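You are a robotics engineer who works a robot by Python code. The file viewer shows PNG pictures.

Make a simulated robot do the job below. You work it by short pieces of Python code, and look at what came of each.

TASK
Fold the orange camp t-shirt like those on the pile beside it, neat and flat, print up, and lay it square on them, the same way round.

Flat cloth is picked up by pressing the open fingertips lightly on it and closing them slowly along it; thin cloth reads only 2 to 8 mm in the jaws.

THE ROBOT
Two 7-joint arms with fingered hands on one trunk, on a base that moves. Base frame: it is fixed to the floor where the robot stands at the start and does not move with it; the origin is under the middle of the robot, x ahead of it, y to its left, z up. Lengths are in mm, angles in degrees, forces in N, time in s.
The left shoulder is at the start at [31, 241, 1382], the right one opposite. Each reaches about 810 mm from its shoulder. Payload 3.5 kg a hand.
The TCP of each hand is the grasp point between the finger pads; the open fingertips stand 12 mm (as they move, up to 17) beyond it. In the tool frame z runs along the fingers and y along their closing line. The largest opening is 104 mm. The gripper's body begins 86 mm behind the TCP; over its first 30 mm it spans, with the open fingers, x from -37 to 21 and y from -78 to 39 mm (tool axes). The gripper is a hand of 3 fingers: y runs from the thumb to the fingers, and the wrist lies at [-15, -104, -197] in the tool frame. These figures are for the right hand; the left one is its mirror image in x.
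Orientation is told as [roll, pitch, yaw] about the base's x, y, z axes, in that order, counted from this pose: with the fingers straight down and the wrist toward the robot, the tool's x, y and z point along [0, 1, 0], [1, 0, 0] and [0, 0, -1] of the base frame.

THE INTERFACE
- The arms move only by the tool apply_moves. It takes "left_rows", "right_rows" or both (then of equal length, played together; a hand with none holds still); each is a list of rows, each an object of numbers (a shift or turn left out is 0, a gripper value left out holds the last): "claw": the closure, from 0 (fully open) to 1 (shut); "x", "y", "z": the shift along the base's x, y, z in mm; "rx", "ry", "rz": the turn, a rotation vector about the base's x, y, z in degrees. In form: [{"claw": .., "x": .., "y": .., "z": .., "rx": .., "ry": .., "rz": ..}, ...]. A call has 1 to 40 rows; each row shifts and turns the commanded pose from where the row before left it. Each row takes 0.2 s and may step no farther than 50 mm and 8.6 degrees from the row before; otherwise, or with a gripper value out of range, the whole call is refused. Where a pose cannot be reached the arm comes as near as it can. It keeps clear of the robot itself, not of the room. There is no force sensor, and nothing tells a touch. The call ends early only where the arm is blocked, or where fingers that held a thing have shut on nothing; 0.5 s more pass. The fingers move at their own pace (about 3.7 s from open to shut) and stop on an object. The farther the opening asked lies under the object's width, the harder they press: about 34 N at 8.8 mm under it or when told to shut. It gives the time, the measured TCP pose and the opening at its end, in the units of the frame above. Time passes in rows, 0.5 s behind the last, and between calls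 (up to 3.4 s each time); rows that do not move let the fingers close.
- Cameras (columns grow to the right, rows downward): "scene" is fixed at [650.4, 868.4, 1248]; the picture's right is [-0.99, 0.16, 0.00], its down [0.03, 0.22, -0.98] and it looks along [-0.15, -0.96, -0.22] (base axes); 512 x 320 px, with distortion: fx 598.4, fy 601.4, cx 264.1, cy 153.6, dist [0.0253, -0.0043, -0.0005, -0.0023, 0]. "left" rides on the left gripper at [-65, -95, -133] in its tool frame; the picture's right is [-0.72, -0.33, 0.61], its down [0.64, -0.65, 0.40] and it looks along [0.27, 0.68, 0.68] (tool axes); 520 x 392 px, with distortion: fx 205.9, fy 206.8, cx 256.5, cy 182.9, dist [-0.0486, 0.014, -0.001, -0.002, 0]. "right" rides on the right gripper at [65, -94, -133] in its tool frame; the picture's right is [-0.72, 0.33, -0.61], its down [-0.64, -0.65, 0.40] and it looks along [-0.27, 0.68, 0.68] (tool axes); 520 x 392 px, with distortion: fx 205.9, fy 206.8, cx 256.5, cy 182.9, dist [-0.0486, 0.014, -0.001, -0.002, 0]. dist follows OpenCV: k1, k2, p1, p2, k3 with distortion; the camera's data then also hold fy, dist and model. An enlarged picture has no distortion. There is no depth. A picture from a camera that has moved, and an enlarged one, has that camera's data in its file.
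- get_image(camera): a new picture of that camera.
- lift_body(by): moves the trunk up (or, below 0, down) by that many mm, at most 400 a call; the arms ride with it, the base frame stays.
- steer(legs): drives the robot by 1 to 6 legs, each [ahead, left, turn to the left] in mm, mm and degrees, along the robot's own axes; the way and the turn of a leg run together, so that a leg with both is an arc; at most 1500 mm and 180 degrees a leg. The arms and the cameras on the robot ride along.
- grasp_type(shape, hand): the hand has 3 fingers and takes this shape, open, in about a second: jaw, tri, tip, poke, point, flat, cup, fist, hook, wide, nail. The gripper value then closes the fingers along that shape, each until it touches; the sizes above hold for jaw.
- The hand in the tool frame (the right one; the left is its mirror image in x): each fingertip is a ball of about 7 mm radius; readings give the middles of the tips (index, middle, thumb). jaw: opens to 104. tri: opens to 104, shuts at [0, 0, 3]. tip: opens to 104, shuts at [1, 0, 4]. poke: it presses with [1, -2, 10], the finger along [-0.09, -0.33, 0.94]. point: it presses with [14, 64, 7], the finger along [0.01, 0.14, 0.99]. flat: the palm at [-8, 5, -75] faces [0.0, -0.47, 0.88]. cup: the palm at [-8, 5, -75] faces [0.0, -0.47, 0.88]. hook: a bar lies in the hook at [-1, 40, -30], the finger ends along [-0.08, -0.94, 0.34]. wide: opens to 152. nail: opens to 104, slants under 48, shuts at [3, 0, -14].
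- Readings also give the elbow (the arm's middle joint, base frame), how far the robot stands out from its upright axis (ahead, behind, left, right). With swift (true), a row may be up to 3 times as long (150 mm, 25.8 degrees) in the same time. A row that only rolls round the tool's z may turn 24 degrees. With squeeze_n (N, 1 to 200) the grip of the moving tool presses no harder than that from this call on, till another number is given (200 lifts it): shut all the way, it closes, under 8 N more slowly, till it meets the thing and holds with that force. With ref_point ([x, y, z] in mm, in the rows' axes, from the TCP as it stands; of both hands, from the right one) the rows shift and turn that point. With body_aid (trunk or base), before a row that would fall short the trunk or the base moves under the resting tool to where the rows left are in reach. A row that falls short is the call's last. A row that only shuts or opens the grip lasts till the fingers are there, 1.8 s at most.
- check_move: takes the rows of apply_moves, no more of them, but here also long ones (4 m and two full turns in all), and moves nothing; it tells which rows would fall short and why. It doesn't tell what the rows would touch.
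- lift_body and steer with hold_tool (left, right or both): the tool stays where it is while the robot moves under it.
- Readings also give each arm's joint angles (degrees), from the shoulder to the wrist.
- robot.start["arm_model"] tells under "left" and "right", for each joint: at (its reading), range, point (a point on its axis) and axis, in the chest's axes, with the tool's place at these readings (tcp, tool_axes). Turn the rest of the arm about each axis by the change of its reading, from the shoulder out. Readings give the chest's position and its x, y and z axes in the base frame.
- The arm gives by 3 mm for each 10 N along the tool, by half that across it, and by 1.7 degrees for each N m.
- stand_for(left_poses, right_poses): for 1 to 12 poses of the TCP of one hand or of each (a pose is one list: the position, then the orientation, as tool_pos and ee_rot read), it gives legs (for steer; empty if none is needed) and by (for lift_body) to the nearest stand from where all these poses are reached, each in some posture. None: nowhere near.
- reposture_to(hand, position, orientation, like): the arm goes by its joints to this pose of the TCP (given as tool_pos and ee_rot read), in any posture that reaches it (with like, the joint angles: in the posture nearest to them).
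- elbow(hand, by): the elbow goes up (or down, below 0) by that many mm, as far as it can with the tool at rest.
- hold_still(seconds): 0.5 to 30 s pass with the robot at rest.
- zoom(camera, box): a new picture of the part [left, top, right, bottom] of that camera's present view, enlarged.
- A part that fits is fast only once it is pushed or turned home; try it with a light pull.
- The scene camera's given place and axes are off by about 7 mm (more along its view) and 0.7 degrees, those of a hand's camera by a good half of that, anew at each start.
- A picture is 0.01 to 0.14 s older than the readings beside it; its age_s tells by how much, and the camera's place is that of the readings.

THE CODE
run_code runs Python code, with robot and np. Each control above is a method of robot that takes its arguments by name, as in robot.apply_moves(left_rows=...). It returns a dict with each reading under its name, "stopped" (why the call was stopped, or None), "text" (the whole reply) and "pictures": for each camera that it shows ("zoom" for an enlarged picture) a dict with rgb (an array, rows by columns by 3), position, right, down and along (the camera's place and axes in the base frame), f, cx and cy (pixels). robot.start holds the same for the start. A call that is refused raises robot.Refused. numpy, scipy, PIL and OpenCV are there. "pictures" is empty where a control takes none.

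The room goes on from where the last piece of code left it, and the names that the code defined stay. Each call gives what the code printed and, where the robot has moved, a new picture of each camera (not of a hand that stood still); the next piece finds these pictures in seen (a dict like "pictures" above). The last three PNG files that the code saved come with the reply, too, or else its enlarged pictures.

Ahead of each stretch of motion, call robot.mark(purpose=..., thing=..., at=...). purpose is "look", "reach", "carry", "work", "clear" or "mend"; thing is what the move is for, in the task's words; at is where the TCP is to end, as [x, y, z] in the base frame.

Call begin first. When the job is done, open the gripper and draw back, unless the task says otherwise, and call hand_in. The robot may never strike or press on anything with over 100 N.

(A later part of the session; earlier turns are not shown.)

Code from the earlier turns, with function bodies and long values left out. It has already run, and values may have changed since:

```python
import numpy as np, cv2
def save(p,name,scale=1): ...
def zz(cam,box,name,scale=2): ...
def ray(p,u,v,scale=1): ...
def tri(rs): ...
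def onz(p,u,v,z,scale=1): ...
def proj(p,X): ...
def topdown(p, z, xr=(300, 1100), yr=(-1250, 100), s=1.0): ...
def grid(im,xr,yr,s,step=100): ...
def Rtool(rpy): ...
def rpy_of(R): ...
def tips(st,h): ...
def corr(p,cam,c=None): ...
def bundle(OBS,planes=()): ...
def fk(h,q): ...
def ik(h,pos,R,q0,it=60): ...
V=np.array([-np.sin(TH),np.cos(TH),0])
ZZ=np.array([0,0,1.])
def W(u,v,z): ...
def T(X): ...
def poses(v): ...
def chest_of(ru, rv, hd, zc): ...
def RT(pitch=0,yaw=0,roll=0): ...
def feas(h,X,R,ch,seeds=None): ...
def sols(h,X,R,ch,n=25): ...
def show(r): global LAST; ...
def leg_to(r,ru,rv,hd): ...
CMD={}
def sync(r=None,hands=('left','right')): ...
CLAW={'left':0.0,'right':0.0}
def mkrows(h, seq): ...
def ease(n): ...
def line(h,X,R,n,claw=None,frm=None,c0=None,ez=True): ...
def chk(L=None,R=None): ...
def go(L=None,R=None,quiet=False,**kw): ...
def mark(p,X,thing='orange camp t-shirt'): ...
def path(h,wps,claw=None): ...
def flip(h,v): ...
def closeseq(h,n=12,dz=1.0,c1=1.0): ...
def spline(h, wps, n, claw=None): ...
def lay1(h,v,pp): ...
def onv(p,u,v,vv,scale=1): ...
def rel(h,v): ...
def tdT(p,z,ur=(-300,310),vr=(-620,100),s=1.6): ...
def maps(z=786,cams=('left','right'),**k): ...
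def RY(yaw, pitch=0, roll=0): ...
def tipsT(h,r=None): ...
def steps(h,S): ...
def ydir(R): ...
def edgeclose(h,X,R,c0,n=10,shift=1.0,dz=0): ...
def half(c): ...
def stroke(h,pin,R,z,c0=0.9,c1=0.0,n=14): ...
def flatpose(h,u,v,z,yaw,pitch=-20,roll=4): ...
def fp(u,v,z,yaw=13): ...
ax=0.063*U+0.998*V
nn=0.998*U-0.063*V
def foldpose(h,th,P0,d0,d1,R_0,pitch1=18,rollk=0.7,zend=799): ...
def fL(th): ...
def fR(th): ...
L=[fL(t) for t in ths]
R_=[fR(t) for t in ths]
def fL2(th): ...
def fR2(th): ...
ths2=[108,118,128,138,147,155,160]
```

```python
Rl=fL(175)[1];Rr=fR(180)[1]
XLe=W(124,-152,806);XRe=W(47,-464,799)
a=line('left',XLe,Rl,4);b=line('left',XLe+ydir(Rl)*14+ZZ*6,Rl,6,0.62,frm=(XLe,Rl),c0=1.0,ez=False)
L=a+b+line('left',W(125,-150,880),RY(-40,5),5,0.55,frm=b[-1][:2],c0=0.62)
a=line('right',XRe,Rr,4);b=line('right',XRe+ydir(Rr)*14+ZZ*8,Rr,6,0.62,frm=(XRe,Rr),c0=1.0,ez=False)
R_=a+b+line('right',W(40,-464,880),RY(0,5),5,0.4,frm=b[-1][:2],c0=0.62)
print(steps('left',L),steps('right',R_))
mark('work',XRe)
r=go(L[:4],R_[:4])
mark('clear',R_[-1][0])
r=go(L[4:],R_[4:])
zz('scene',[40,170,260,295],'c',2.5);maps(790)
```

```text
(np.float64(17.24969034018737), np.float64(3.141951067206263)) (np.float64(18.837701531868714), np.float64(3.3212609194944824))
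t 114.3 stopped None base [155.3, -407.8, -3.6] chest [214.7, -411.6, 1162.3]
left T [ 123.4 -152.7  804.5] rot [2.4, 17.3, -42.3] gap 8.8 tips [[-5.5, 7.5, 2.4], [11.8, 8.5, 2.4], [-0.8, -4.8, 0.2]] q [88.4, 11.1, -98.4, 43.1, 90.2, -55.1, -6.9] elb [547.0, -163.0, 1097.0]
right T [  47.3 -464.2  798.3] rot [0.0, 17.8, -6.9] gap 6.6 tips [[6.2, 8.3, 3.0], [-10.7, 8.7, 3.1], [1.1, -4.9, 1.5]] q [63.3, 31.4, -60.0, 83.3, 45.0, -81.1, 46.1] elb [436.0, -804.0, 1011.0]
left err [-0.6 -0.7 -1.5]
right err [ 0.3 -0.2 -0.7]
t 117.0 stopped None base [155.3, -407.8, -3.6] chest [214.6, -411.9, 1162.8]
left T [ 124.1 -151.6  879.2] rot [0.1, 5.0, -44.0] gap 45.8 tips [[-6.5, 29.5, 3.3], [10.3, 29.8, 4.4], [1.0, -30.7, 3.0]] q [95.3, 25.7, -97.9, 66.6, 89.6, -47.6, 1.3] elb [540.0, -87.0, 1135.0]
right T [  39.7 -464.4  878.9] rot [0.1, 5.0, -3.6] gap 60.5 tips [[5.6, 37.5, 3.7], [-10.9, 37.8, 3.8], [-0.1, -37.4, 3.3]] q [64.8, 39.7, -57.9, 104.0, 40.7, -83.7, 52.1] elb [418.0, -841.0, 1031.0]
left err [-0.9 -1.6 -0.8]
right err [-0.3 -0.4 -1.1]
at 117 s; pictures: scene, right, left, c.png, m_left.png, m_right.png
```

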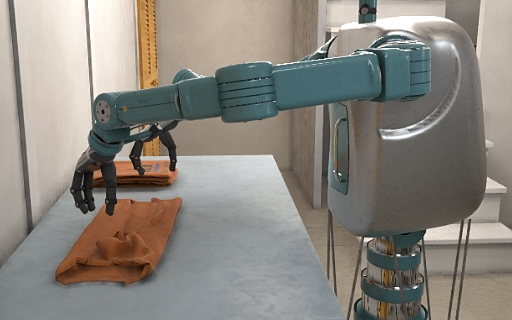

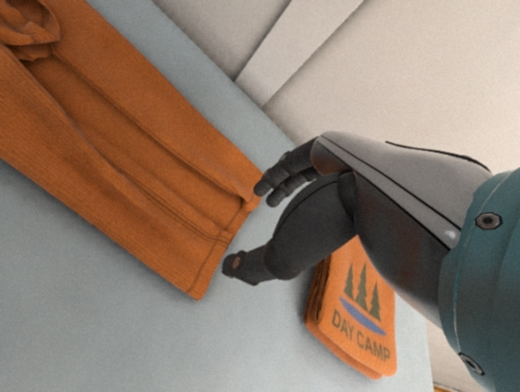

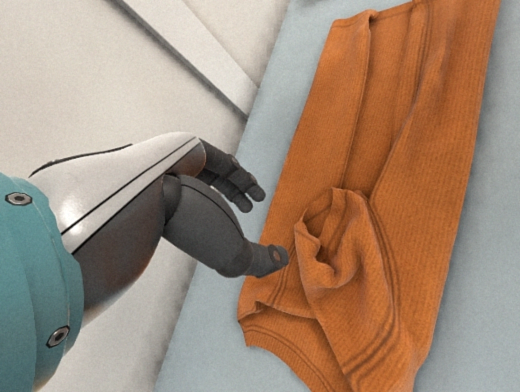

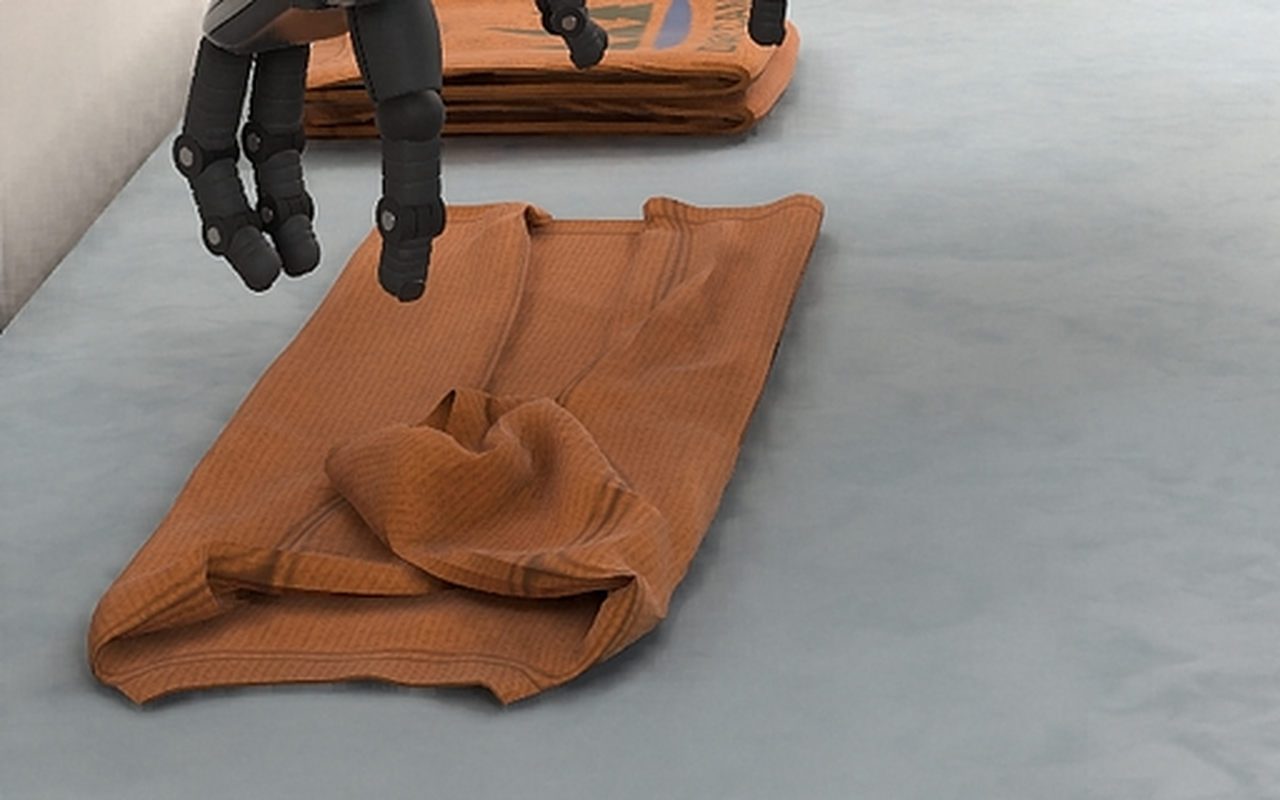

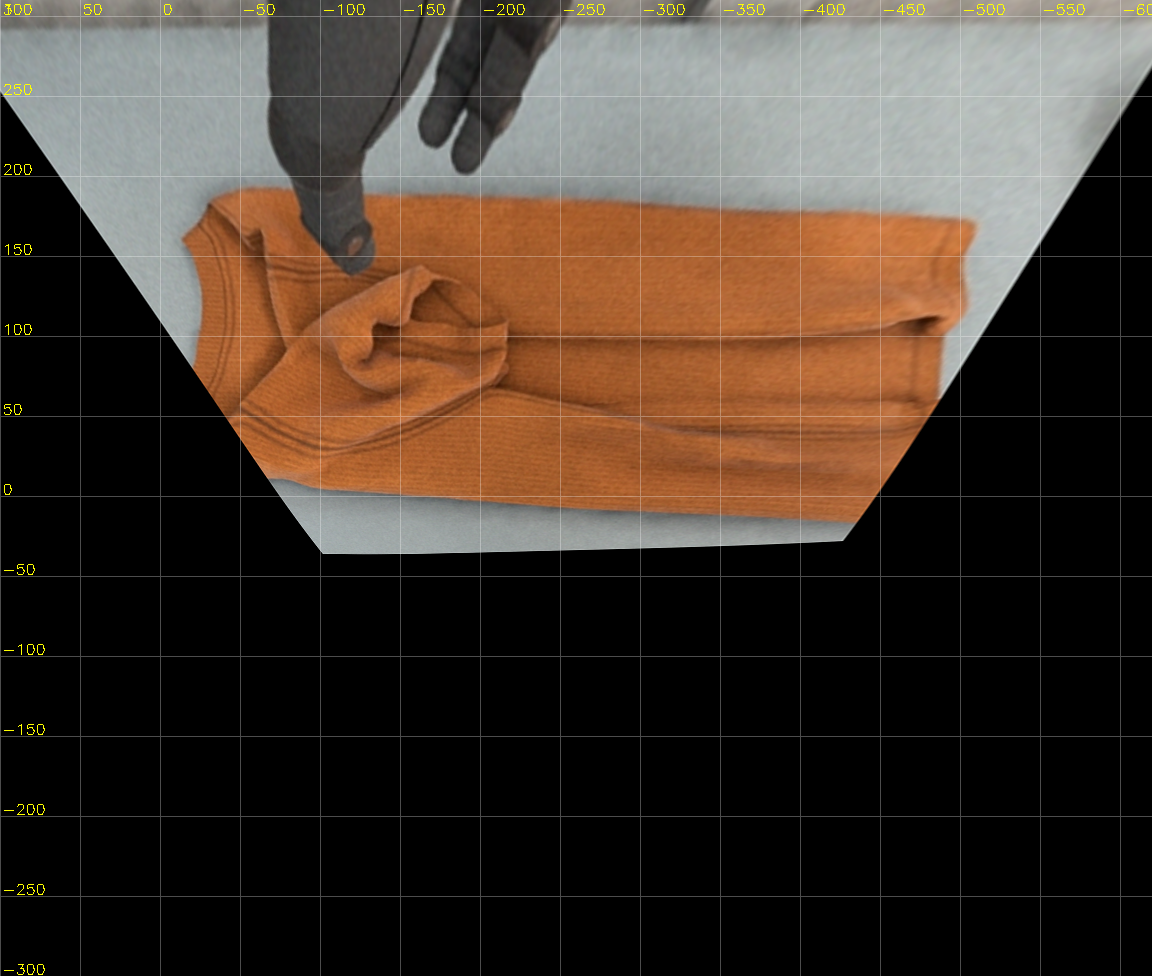

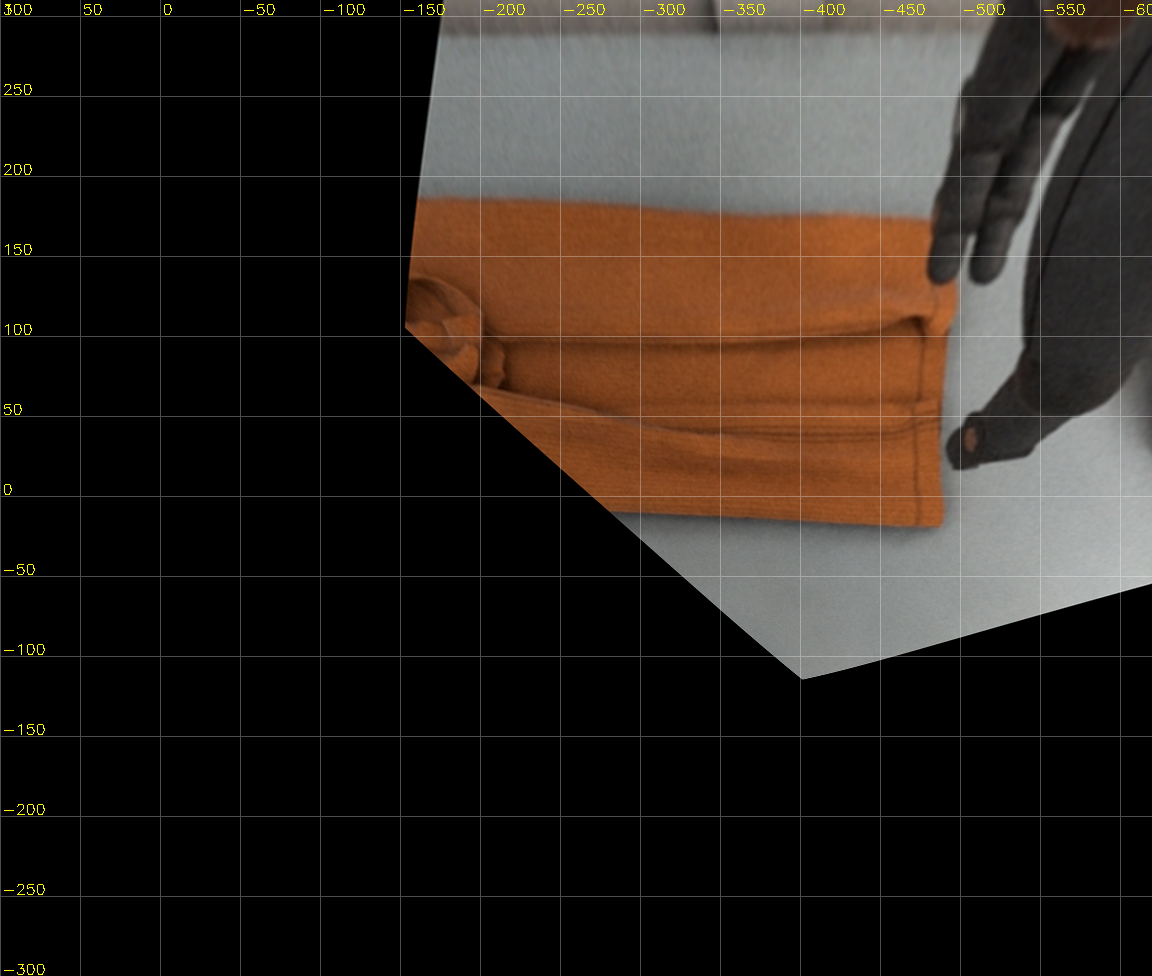

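```python
zz('left',[270,165,440,392],'a',2.5);zz('scene',[70,220,170,290],'c',2.5);zz('right',[0,0,90,75],'b',2.5)
```

```text
at 117 s; pictures: a.png, c.png, b.png
```

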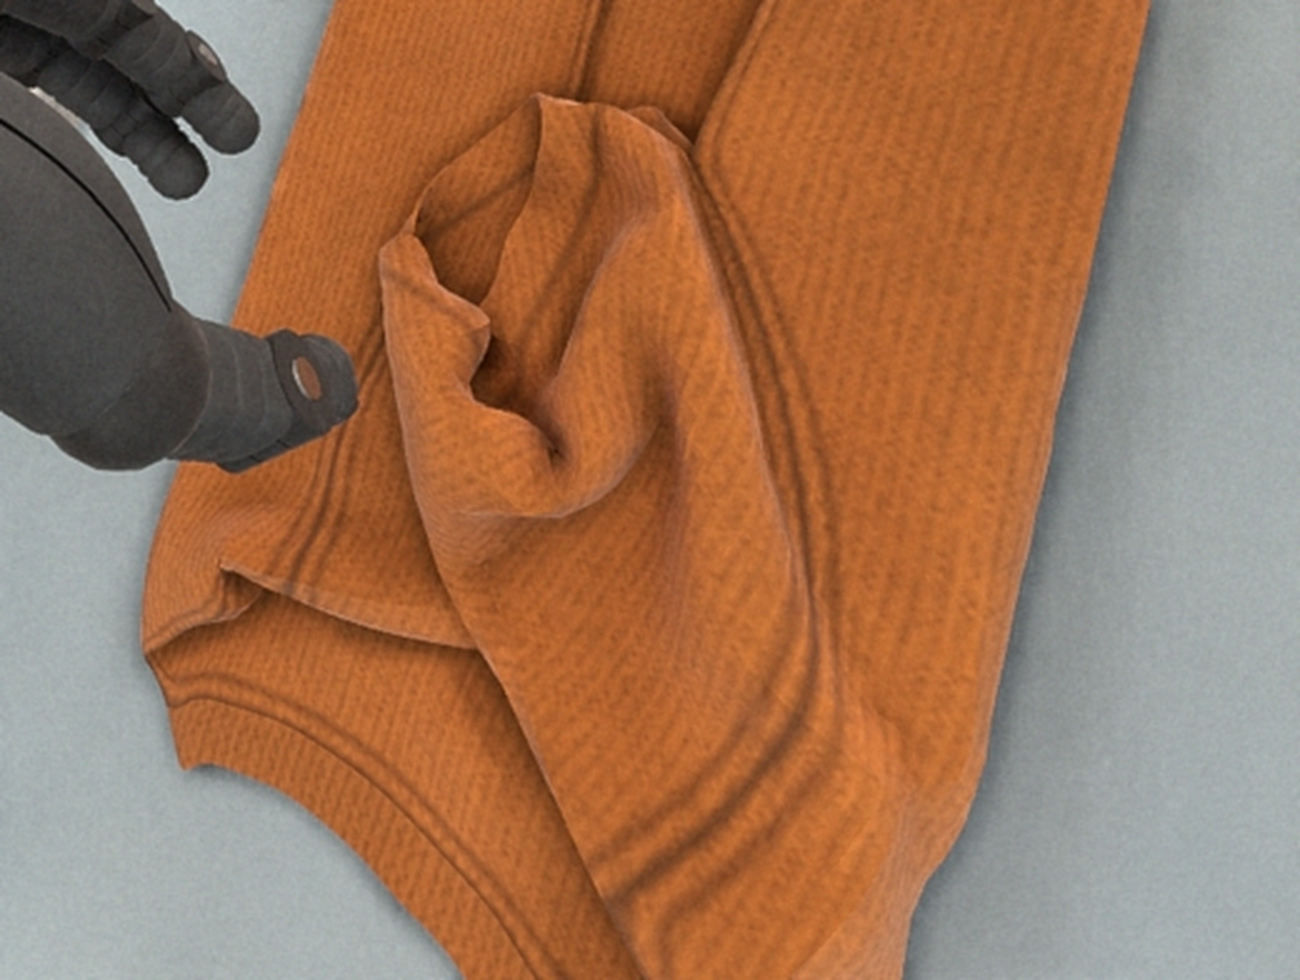

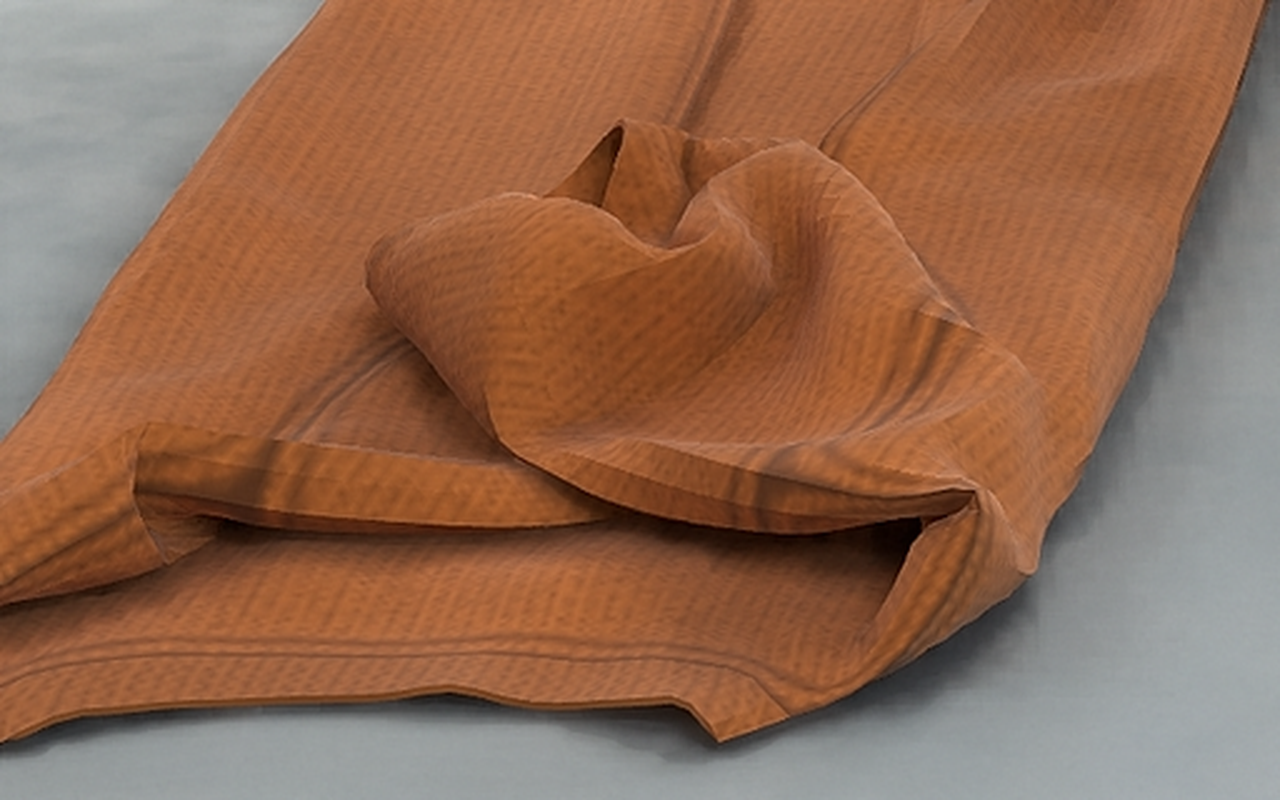

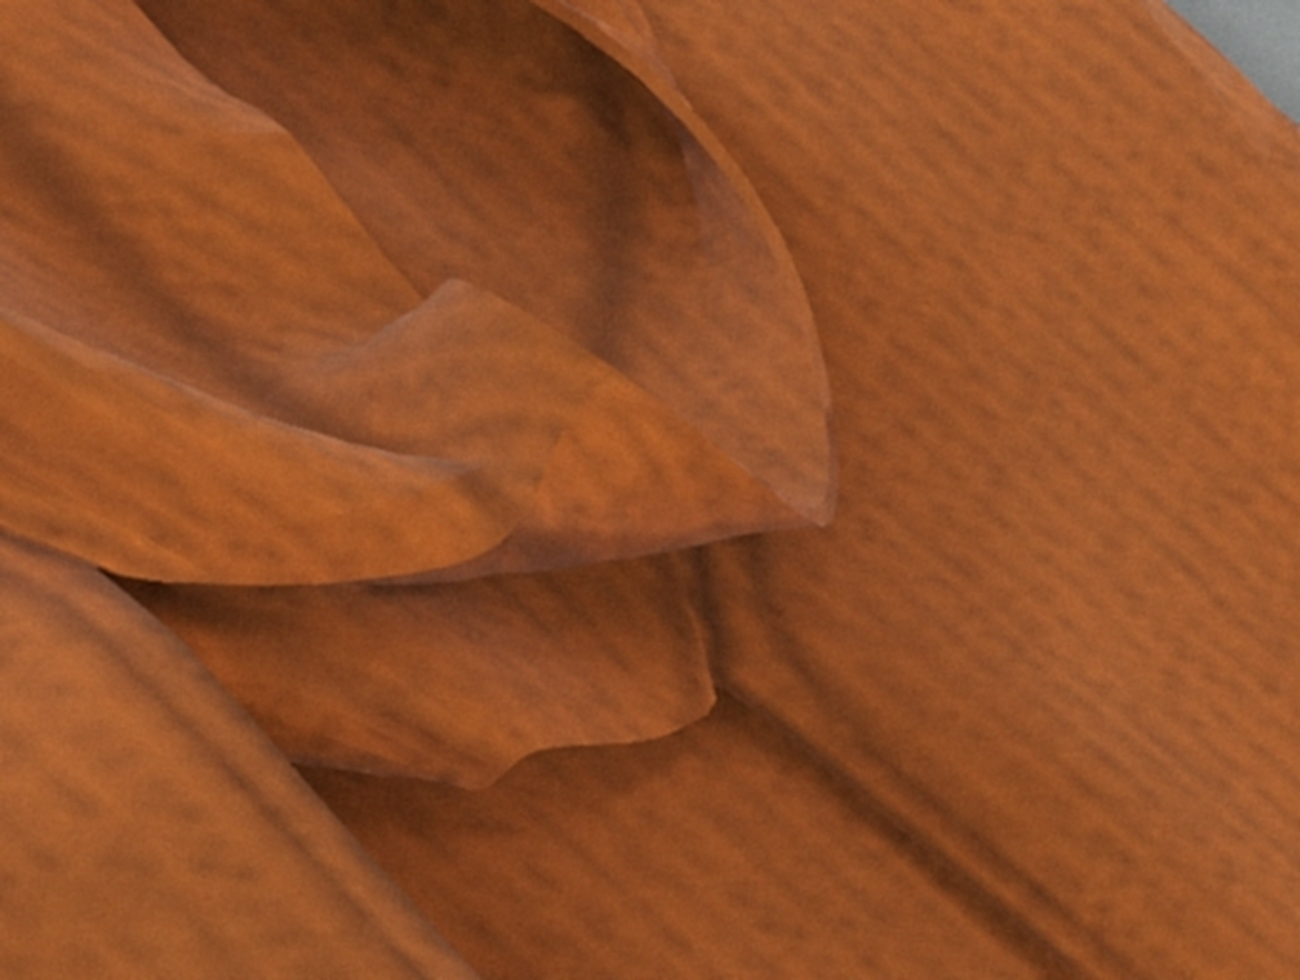

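```python
r=show(robot.grasp_type(shape='flat',hand='right'));CLAW['right']=0
Rp=RY(45,-22,6)
MID=np.array([-11.3,104,-18]);IDX=np.array([12,93.5,-20.5])
Xp=W(13,-116,787.5)-Rp@MID
for n,pt in dict(idx=IDX,mid=MID,th=[41.6,56.9,-47],cam=[65,-94,-133],wrist=[-15,-104,-197],palm=[-8,5,-75]).items(): print(n,T(Xp+Rp@np.array(pt)))
Rs=RY(-14,5)
R_=spline('right',[(Xp+ZZ*75-60*V,RY(35,-18,4)),(Xp+ZZ*35,Rp),(Xp,Rp)],16)
L=spline('left',[(W(60,-108,870),Rs),(W(52,-108,845),Rs),(W(52,-108,800),Rs)],16,0.92)
print(steps('left',L),steps('right',R_))
c=robot.check_move(left_rows=mkrows('left',L),right_rows=mkrows('right',R_));print(c['text'])
```

```text
t 117.9 stopped None base [155.3, -407.8, -3.6] chest [214.6, -411.7, 1162.8]
left T [ 124.  -151.5  878.9] rot [0.0, 5.1, -44.0] gap 45.8 tips [[-6.5, 29.5, 3.3], [10.3, 29.8, 4.4], [1.0, -30.7, 3.0]] q [95.2, 25.7, -97.8, 66.5, 89.6, -47.7, 1.3] elb [540.0, -87.0, 1135.0]
right T [  39.7 -464.   878.7] rot [0.1, 5.1, -3.6] gap 95.9 tips [[10.8, 90.8, -18.1], [-11.2, 99.9, -13.7], [47.2, 51.9, -44.6]] q [64.9, 39.6, -57.9, 103.9, 40.8, -83.7, 52.1] elb [419.0, -840.0, 1031.0]
idx [ -11.4 -108.   788.1]
mid [  13.  -116.   787.5]
th [ -62.  -120.9  801.7]
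cam [-194.4 -233.1  826.8]
wrist [-154.6 -315.3  874.3]
palm [ -65.1 -197.9  803.3]
(np.float64(14.959192791557372), np.float64(3.918530502054822)) (np.float64(29.082644375705858), np.float64(5.05650346162486))
every row is in reach
left fingertips at the last pose, as now bent (base frame): [[762.0, -299.0, 792.0], [768.0, -282.0, 792.0], [707.0, -273.0, 799.0]]
right fingertips at the last pose, as now bent (base frame): [[673.0, -281.0, 784.0], [695.0, -290.0, 781.0], [616.0, -288.0, 797.0]]
at 118 s; pictures: scene, right
```

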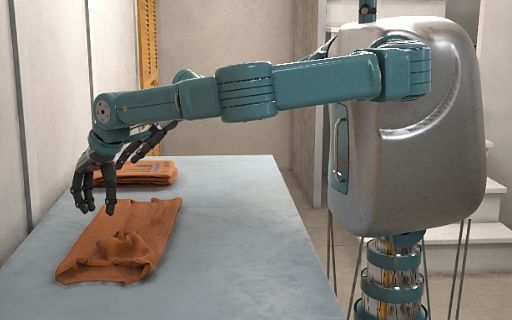

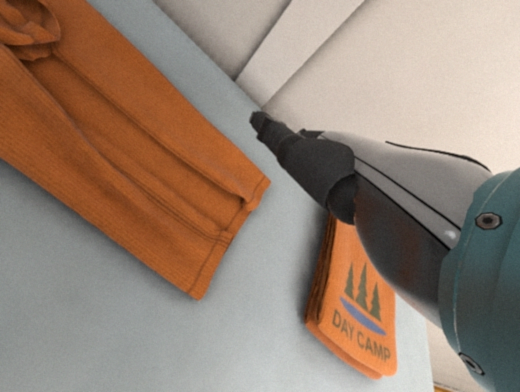

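```python
mark('mend',W(52,-108,800))
r=go(L,R_)
print(tipsT('right'),tipsT('left'))
zz('scene',[50,170,270,295],'c',2.5)
```

```text
t 121.7 stopped None base [155.2, -407.8, -3.6] chest [214.5, -411.8, 1162.3]
left T [  51.2 -109.2  799.6] rot [-0.1, 4.9, -17.8] gap 13.3 tips [[-4.8, 9.0, 2.0], [11.2, 11.5, 2.1], [-0.5, -4.7, -0.1]] q [91.6, 37.2, -108.2, 93.1, 51.6, -47.6, 61.4] elb [514.0, -30.0, 1115.0]
right T [ -59.9 -170.6  732.7] rot [5.9, -22.1, 41.3] gap 95.9 tips [[11.6, 95.8, -25.5], [-10.2, 107.2, -20.9], [40.0, 56.8, -47.5]] q [46.7, 16.7, -79.6, 90.7, 3.1, -31.6, 50.0] elb [398.0, -725.0, 926.0]
left err [-0.8 -1.2 -0.4]
right err [ 0.1 -0.1 -0.3]
[[ -10.5 -108.6  793.3]
 [  13.8 -114.3  791.3]
 [ -61.  -122.4  801.7]] [[  58.5 -116.   796.8]
 [  64.8 -101.1  796.5]
 [  46.5 -108.6  800.1]]
at 122 s; pictures: scene, right, left, c.png
```

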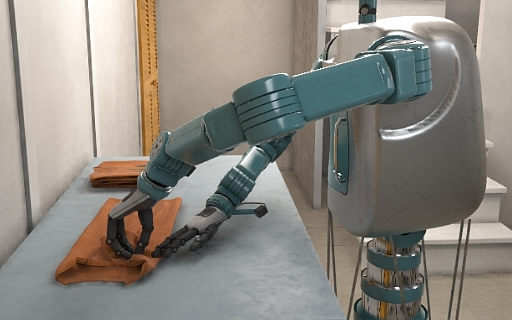

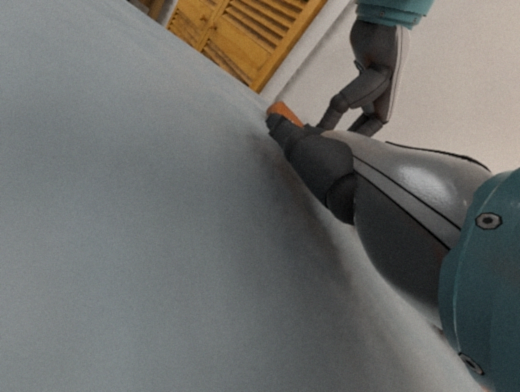

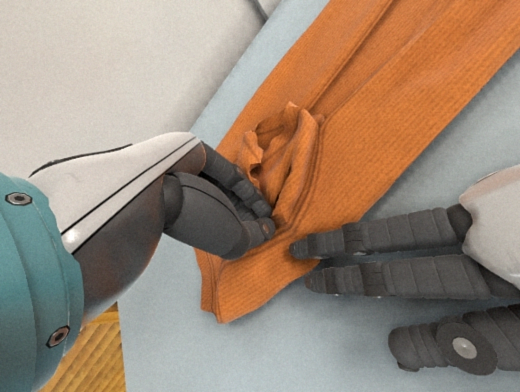

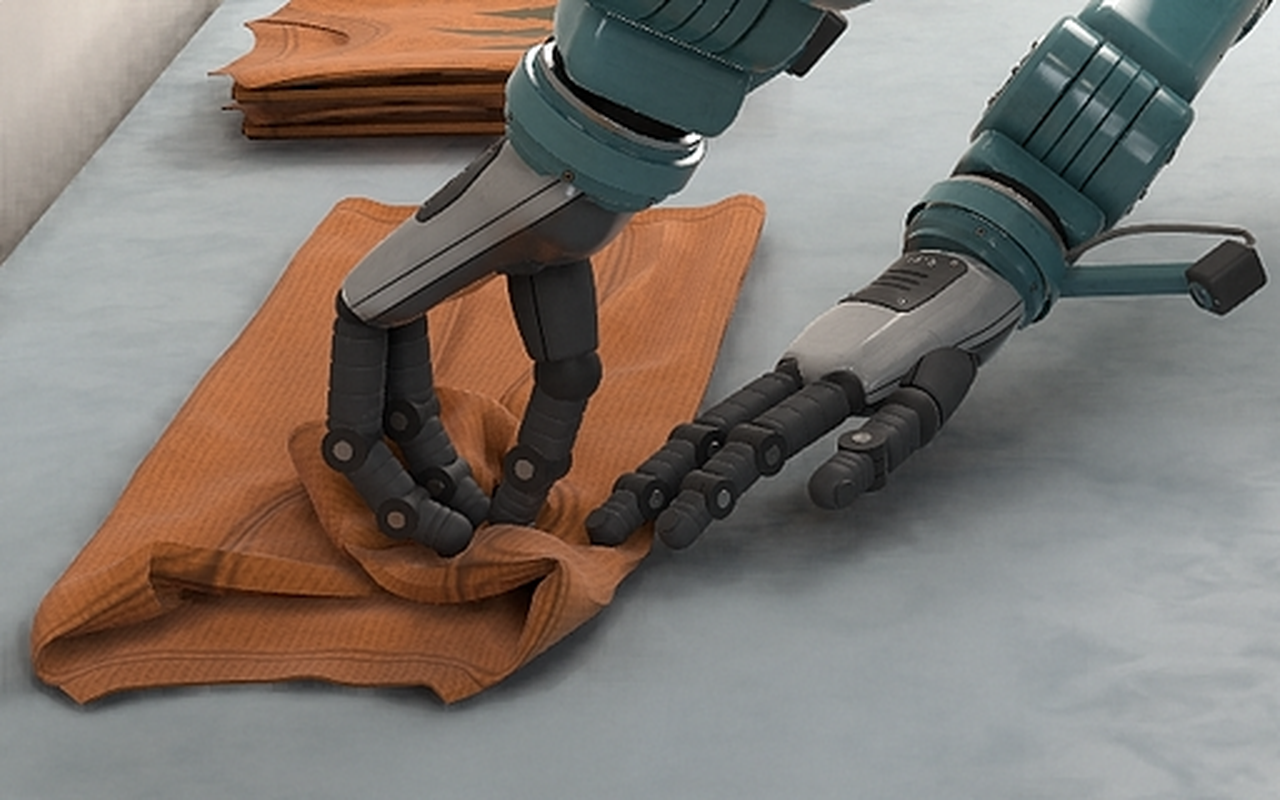

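```python
X,R=CMD['right']
r=go(None,line('right',X-ZZ*4,R,2))
print(tipsT('right'))
```

```text
t 122.6 stopped None base [155.3, -407.8, -3.6] chest [214.4, -411.8, 1162.3]
left T [  51.  -108.9  799.2] rot [0.0, 4.8, -17.7] gap 9.4 tips [[-5.7, 8.3, 3.4], [10.8, 9.3, 1.5], [-0.4, -5.3, 0.5]] q [91.6, 37.2, -108.2, 93.1, 51.5, -47.6, 61.5] elb [514.0, -30.0, 1115.0]
right T [ -59.9 -170.2  729.9] rot [5.8, -22.6, 41.4] gap 95.9 tips [[11.6, 95.8, -25.5], [-10.8, 108.4, -21.9], [40.0, 56.8, -47.5]] q [46.0, 16.6, -79.2, 90.0, 2.1, -30.7, 50.1] elb [395.0, -724.0, 923.0]
right err [0.1 0.3 0.9]
[[ -11.1 -108.5  791.2]
 [  14.3 -114.1  790.7]
 [ -61.6 -122.3  799.1]]
at 123 s; pictures: scene, left
```

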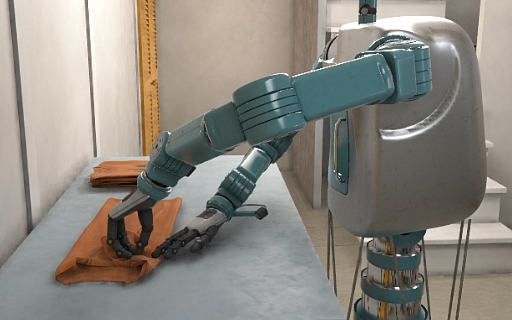

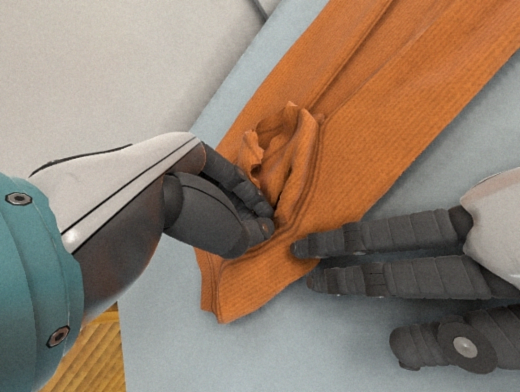

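```python
X,R=CMD['right']
R_=line('right',X-ZZ*2,R,2);R_+=[R_[-1]]*8
L=[(CMD['left'][0],Rs,None)]*2+line('left',W(105,-120,800),Rs,8,ez=False)
mark('mend',L[-1][0])
r=go(L,R_)
print(tipsT('right'),tipsT('left'))
zz('scene',[50,190,230,295],'c',2.5)
```

```text
t 125.0 stopped None base [155.3, -407.8, -3.6] chest [214.3, -411.8, 1162.3]
left T [ 103.6 -120.9  799.5] rot [0.0, 4.9, -17.8] gap 3.5 tips [[-5.3, 7.3, 3.5], [11.0, 9.6, 4.4], [0.4, -8.6, 2.9]] q [90.7, 29.0, -106.1, 76.4, 61.0, -44.2, 50.0] elb [531.0, -69.0, 1109.0]
right T [ -59.1 -170.   730.7] rot [5.8, -23.2, 41.4] gap 95.9 tips [[11.6, 95.8, -25.5], [-11.1, 106.0, -20.2], [40.0, 56.8, -47.5]] q [45.6, 16.6, -78.9, 89.9, 1.3, -30.0, 50.2] elb [393.0, -724.0, 922.0]
left err [-1.4 -0.9 -0.5]
right err [1.  0.5 3.7]
[[ -10.6 -108.7  792.8]
 [  13.7 -115.5  789.9]
 [ -61.3 -122.6  800.2]] [[ 109.1 -127.7  795.4]
 [ 115.2 -112.4  794.3]
 [  95.2 -118.3  797.3]]
at 125 s; pictures: scene, left, c.png
```

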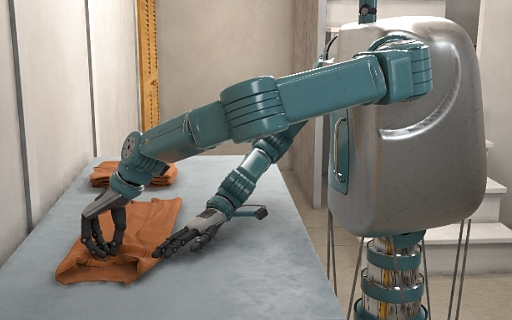

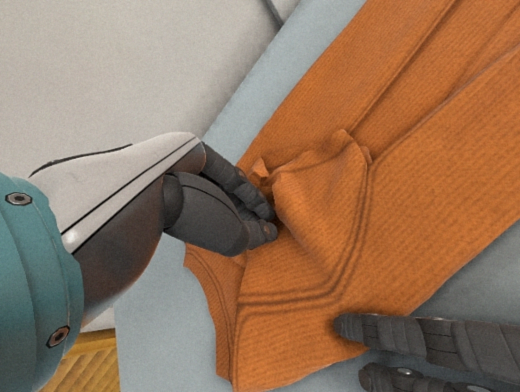

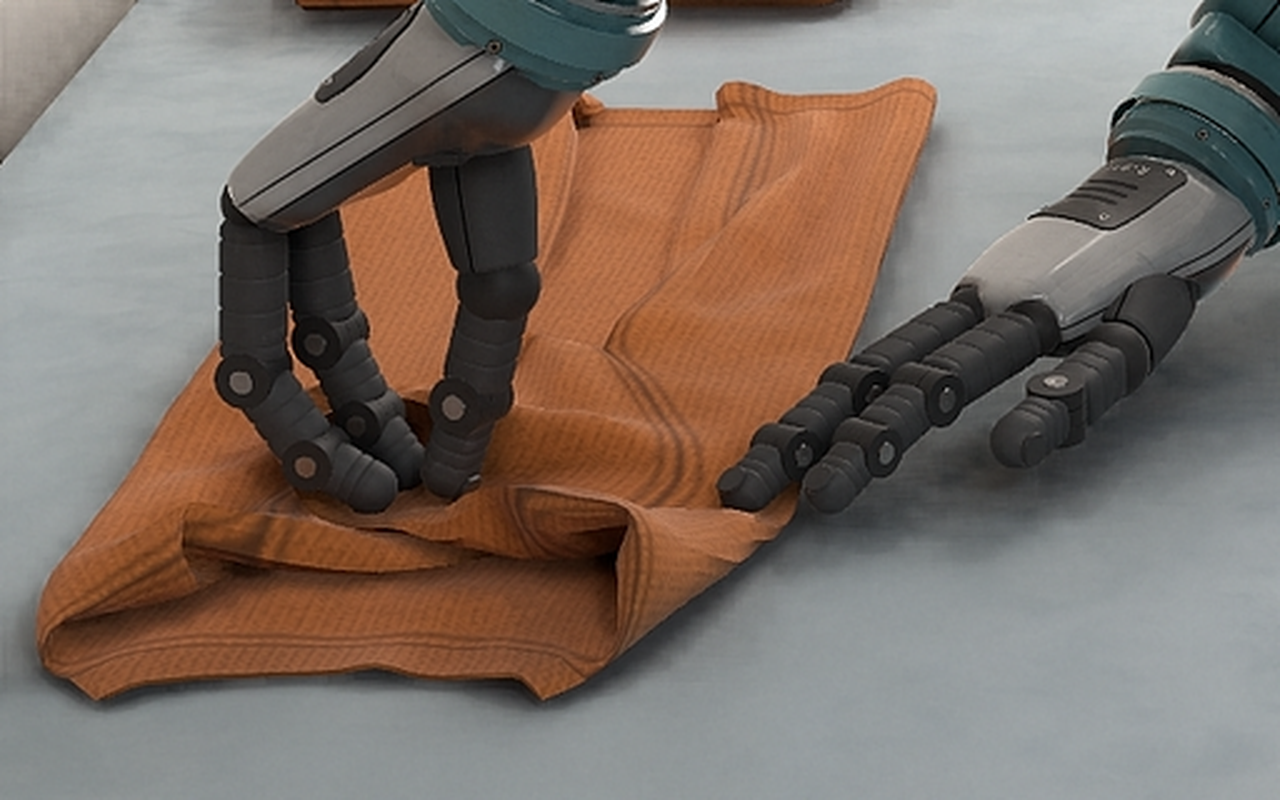

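```python
a=line('left',W(166,-136,800.5),Rs,8,ez=False)
b=line('left',W(150,-140,870),RY(-25,0),5,frm=a[-1][:2])
mark('mend',a[-1][0])
c=robot.check_move(left_rows=mkrows('left',a+b));print(c['text'])
if 'every row is in reach' in c['text']:
    r=go(a+b)
    zz('scene',[50,190,230,295],'c',2.5);zz('left',[230,130,470,392],'a',2.5)
```

```text
every row is in reach
left fingertips at the last pose, as now bent (base frame): [[835.0, -331.0, 865.0], [845.0, -317.0, 865.0], [824.0, -318.0, 866.0]]
t 128.6 stopped None base [155.3, -407.8, -3.6] chest [214.1, -411.8, 1162.8]
left T [ 149.2 -140.6  869.1] rot [0.2, 0.3, -28.5] gap 9.1 tips [[-6.4, 11.6, 3.7], [10.8, 10.3, 4.2], [0.0, -12.4, 3.1]] q [95.4, 25.9, -101.9, 67.7, 76.1, -41.6, 25.8] elb [539.0, -86.0, 1133.0]
right T [ -59.3 -170.1  731.1] rot [5.8, -23.5, 41.4] gap 95.9 tips [[11.6, 95.8, -25.5], [-11.1, 105.6, -18.3], [40.0, 56.8, -47.5]] q [45.3, 16.6, -78.7, 89.9, 0.9, -29.8, 50.3] elb [392.0, -724.0, 922.0]
left err [-0.8 -0.6 -0.9]
at 129 s; pictures: scene, left, c.png, a.png
```

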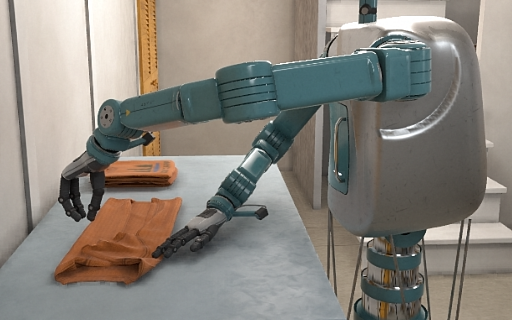

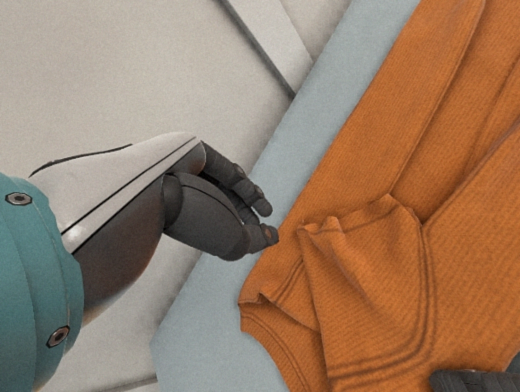

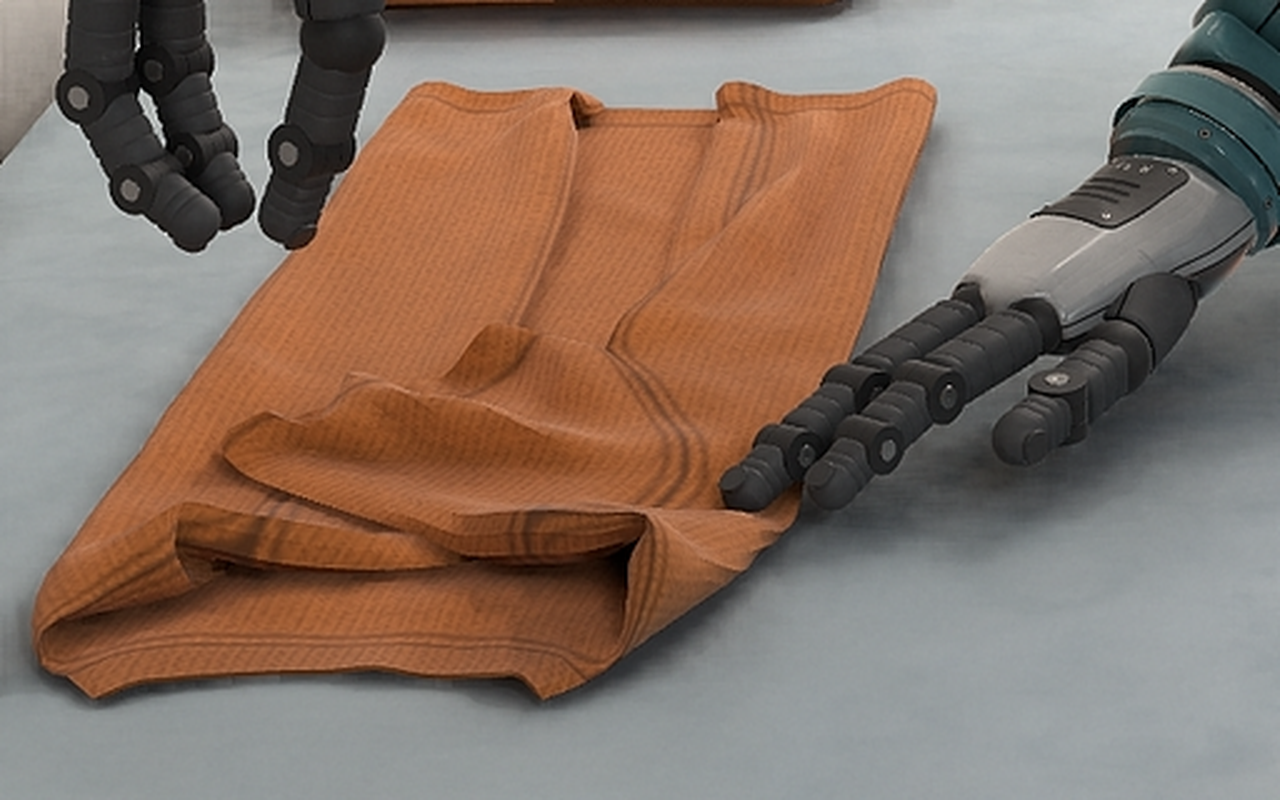

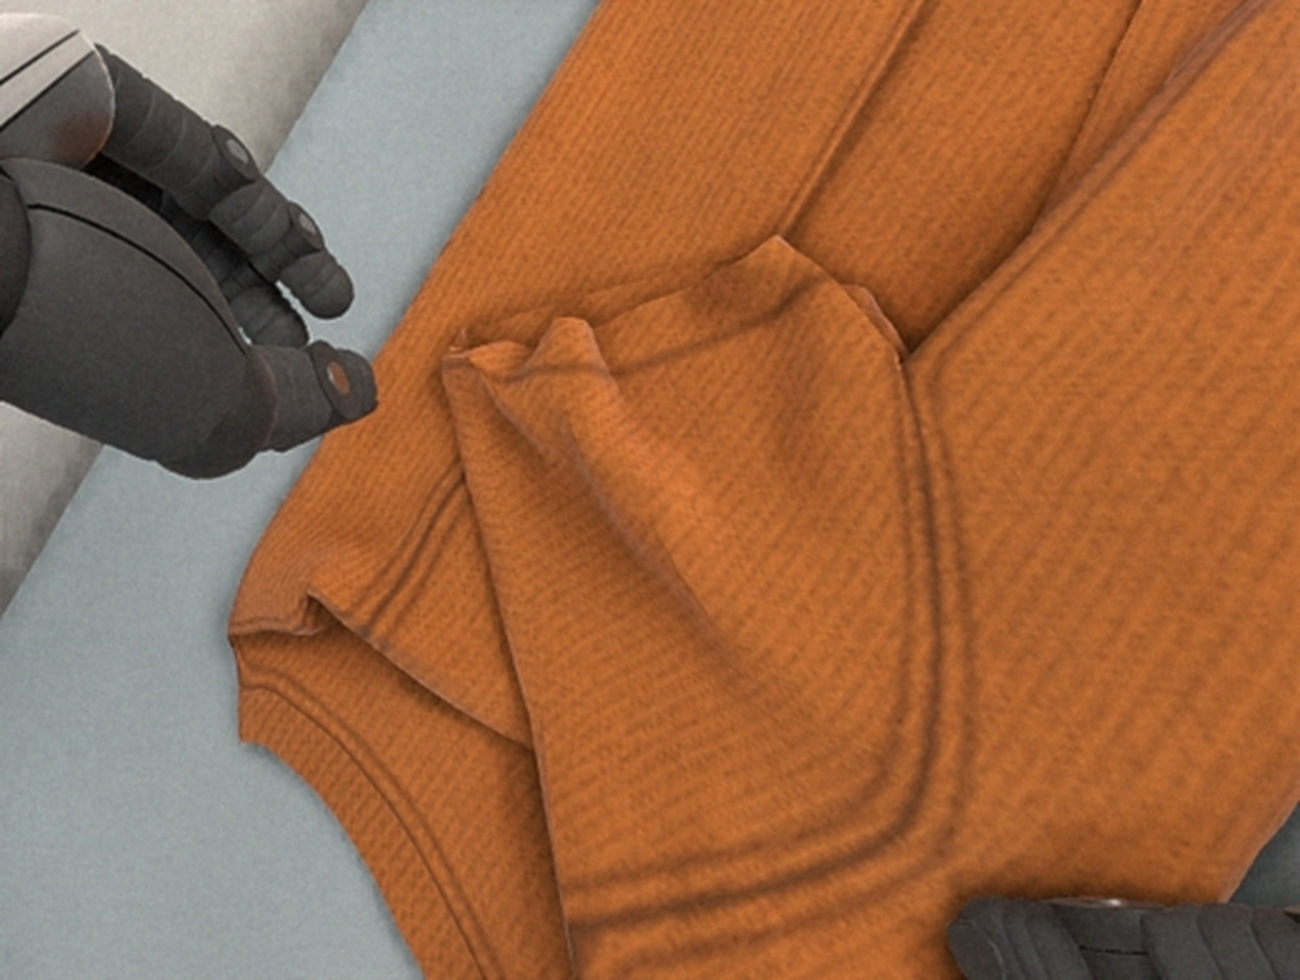

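```python
C0=np.array([94.,-250.]);C1=np.array([-45.,-215.])
def rot2(a): c,s_=np.cos(np.radians(a)),np.sin(np.radians(a));return np.array([[c,-s_],[s_,c]])
A0=np.array([27.,-56.]);B0=np.array([80.,-415.])
MID=np.array([-11.1,105.6,-19.5])
def dragL(t,z=793.2):
    p=C0+(C1-C0)*t+rot2(93.6*t)@(A0-C0);return W(p[0],p[1],z),RY(-112+93.6*t,10),None
def dragR(t,z=784.5):
    p=C0+(C1-C0)*t+rot2(93.6*t)@(B0-C0);R=RY(-22+80*t,-17,8);return W(p[0],p[1],z)-R@MID,R,None
XA,RA,_=dragL(0);XB,RB,_=dragR(0)
aL=spline('left',[(W(75,-75,865),RY(-100,10)),(W(56,-64,822),RA),(W(38,-59,803),RA),(XA,RA)],19,0.9)
Xr,Rr=CMD['right']
aR=spline('right',[(Xr+ZZ*55,Rr),(XB+ZZ*60,RB),(XB,RB)],19)
ts=ease(20);dL=[dragL(t) for t in ts];dR=[dragR(t) for t in ts]
print(steps('left',aL+dL),steps('right',aR+dR))
for t in (0,.5,1):
    X,R,_=dragR(t);Xl,Rl,_=dragL(t)
    print(t,'R cam',T(X+R@[65,-94,-133]),'wrist',T(X+R@[-15,-104,-197]),'idx',T(X+R@[11.6,95.8,-23]),'| L',T(Xl),'cam',T(Xl+Rl@[-65,-95,-133]),'wrist',T(Xl+Rl@[15,-104,-197]))
c=robot.check_move(left_rows=mkrows('left',aL+dL),right_rows=mkrows('right',aR+dR));print(c['text'])
```

```text
(np.float64(24.98050336239113), np.float64(7.76916553740145)) (np.float64(28.848358656795604), np.float64(9.404482633675283))
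0 R cam [-108.  -274.8  843.8] wrist [-164.  -347.2  890.8] idx [  77.8 -390.4  788. ] | L [ 27.  -56.  793.2] cam [ -6.9  33.7 940.7] wrist [  66.5    1.6 1005.3]
0.5 R cam [ -98.9 -369.1  843.8] wrist [ -95.3 -460.6  890.8] idx [ 117.6 -338.2  788. ] | L [-162.8 -148.5  793.2] cam [-251.3 -111.8  940.7] wrist [-177.8  -80.3 1005.3]
1 R cam [ -50.2 -379.4  843.8] wrist [  11.4 -447.2  890.8] idx [  95.9 -216.5  788. ] | L [-234.4 -294.   793.2] cam [-321.8 -333.5  940.7] wrist [-294.4 -258.3 1005.3]
left hand would fall short: row 34, 35, 36, 37, 38, 39 (row 34: the arm would meet the robot's body; short by 11.0 mm and 3.0 degrees; the last pose is in reach with the trunk moved by 50.0 mm; with body_aid the robot looks for a place from which the rows are in reach)
left fingertips at the last pose, as now bent (base frame): [[447.0, -461.0, 787.0], [452.0, -444.0, 787.0], [427.0, -446.0, 792.0]]
right fingertips at the last pose, as now bent (base frame): [[773.0, -395.0, 788.0], [798.0, -398.0, 783.0], [727.0, -417.0, 802.0]]
at 129 s; pictures: scene
```

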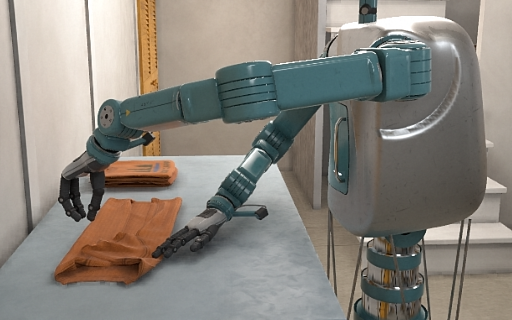

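```python
C1=np.array([-38.,-140.])
def dragL(t,z=793.2):
    p=C0+(C1-C0)*t+rot2(93.6*t)@(A0-C0);return W(p[0],p[1],z),RY(-114+84*t,10),None
def dragR(t,z=784.5):
    p=C0+(C1-C0)*t+rot2(93.6*t)@(B0-C0);R=RY(-18+80*t,-17,8);return W(p[0],p[1],z)-R@MID,R,None
XA,RA,_=dragL(0);XB,RB,_=dragR(0)
aL=spline('left',[(W(75,-75,865),RY(-100,10)),(W(56,-64,822),RA),(W(38,-59,803),RA),(XA,RA)],20,0.9)
aR=spline('right',[(Xr+ZZ*50,RY(38,-20,6)),(XB+ZZ*55,RY(-10,-17,8)),(XB,RB)],20)
ts=ease(20);dL=[dragL(t) for t in ts];dR=[dragR(t) for t in ts]
print(steps('left',aL+dL),steps('right',aR+dR))
c=robot.check_move(left_rows=mkrows('left',aL+dL),right_rows=mkrows('right',aR+dR));print(c['text'])
```

```text
(np.float64(22.449633804074313), np.float64(7.331453637769289)) (np.float64(28.564924957320507), np.float64(4.990000000000006))
left hand would fall short: row 38, 39, 40 (row 38: the arm would meet the robot's body; short by 9.0 mm and 3.0 degrees; the last pose is in reach with the trunk moved by 50.0 mm; with body_aid the robot looks for a place from which the rows are in reach)
left fingertips at the last pose, as now bent (base frame): [[456.0, -388.0, 787.0], [465.0, -373.0, 787.0], [440.0, -370.0, 792.0]]
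right fingertips at the last pose, as now bent (base frame): [[785.0, -323.0, 788.0], [810.0, -324.0, 783.0], [741.0, -348.0, 802.0]]
at 129 s; pictures: scene
```

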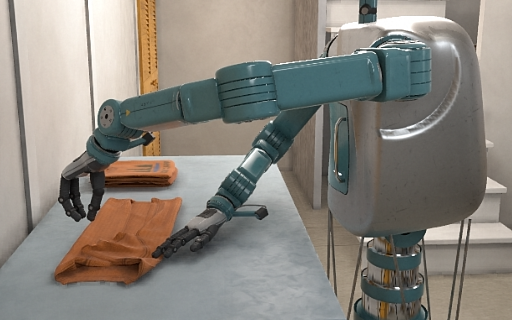

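```python
def mk(C1_,yawspan,pit,ang=93.6):
    def dl(t,z=793.2):
        p=C0+(C1_-C0)*t+rot2(ang*t)@(A0-C0);return W(p[0],p[1],z),RY(-114+yawspan*t,10+(pit-10)*t),None
    def dr(t,z=784.5):
        p=C0+(C1_-C0)*t+rot2(ang*t)@(B0-C0);R=RY(-18+80*t,-17,8);return W(p[0],p[1],z)-R@MID,R,None
    return [dl(t) for t in ts],[dr(t) for t in ts]
for C1_,ys,pit in [((-38,-140),65,10),((-38,-140),84,16),((-25,-140),84,10),((-38,-100),84,10),((-30,-110),75,12)]:
    dL,dR=mk(np.array(C1_,float),ys,pit)
    c=robot.check_move(left_rows=mkrows('left',aL+dL),right_rows=mkrows('right',aR+dR));print(C1_,ys,pit,c['text'].split('left fingertips')[0][:260])
```

```text
(-38, -140) 65 10 left hand would fall short: row 40 (row 40: the arm would meet the robot's body; short by 5.0 mm and 2.0 degrees; the last pose is in reach with the trunk moved by 50.0 mm; with body_aid the robot looks for a place from which the rows are in reach)

(-38, -140) 84 16 every row is in reach

(-25, -140) 84 10 every row is in reach

(-38, -100) 84 10 every row is in reach

(-30, -110) 75 12 every row is in reach
at 129 s; pictures: scene
```

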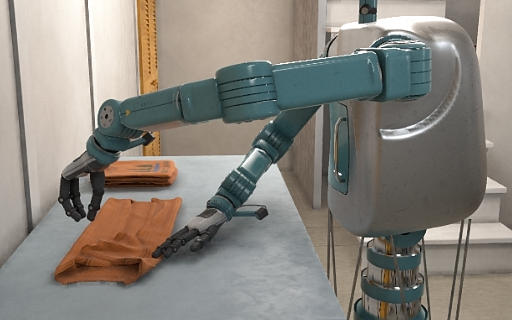

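```python
dL,dR=mk(np.array([-33.,-140.]),84,14)
c=robot.check_move(left_rows=mkrows('left',aL+dL),right_rows=mkrows('right',aR+dR));print(c['text'][:200])
if 'every row is in reach' in c['text']:
    mark('reach',XA)
    r=go(aL,aR)
    print(tipsT('left'),tipsT('right'))
    zz('scene',[40,170,260,295],'c',2.5)
```

```text
every row is in reach
left fingertips at the last pose, as now bent (base frame): [[461.0, -388.0, 786.0], [469.0, -373.0, 786.0], [445.0, -370.0, 793.0]]
right fingertips at the last pose, as now ben
t 133.1 stopped None base [155.3, -407.9, -3.6] chest [214.0, -412.0, 1162.9]
left T [ 27.5 -58.3 796.1] rot [0.3, 9.8, -117.5] gap 10.1 tips [[-6.2, 9.3, 2.8], [11.6, 11.1, 3.8], [0.1, -13.1, 3.7]] q [82.7, 31.8, -89.6, 59.4, 110.0, -74.7, -92.5] elb [519.0, -56.0, 1081.0]
right T [  -7.5 -372.6  736. ] rot [7.9, -17.3, -21.5] gap 95.9 tips [[11.6, 95.8, -25.5], [-9.9, 109.3, -22.0], [40.0, 56.8, -47.5]] q [31.5, 21.9, -60.6, 101.9, -22.6, -76.2, 84.6] elb [333.0, -750.0, 897.0]
left err [ 0.5 -2.3  2.9]
right err [-0.6 -0.2 -0.6]
[[ 18.4 -63.8 791.7]
 [ 34.  -72.5 790.5]
 [ 33.1 -46.  794.7]] [[  74.5 -390.5  790.1]
 [  82.2 -414.8  788. ]
 [  39.4 -352.9  803.1]]
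at 133 s; pictures: scene, right, left, c.png
```

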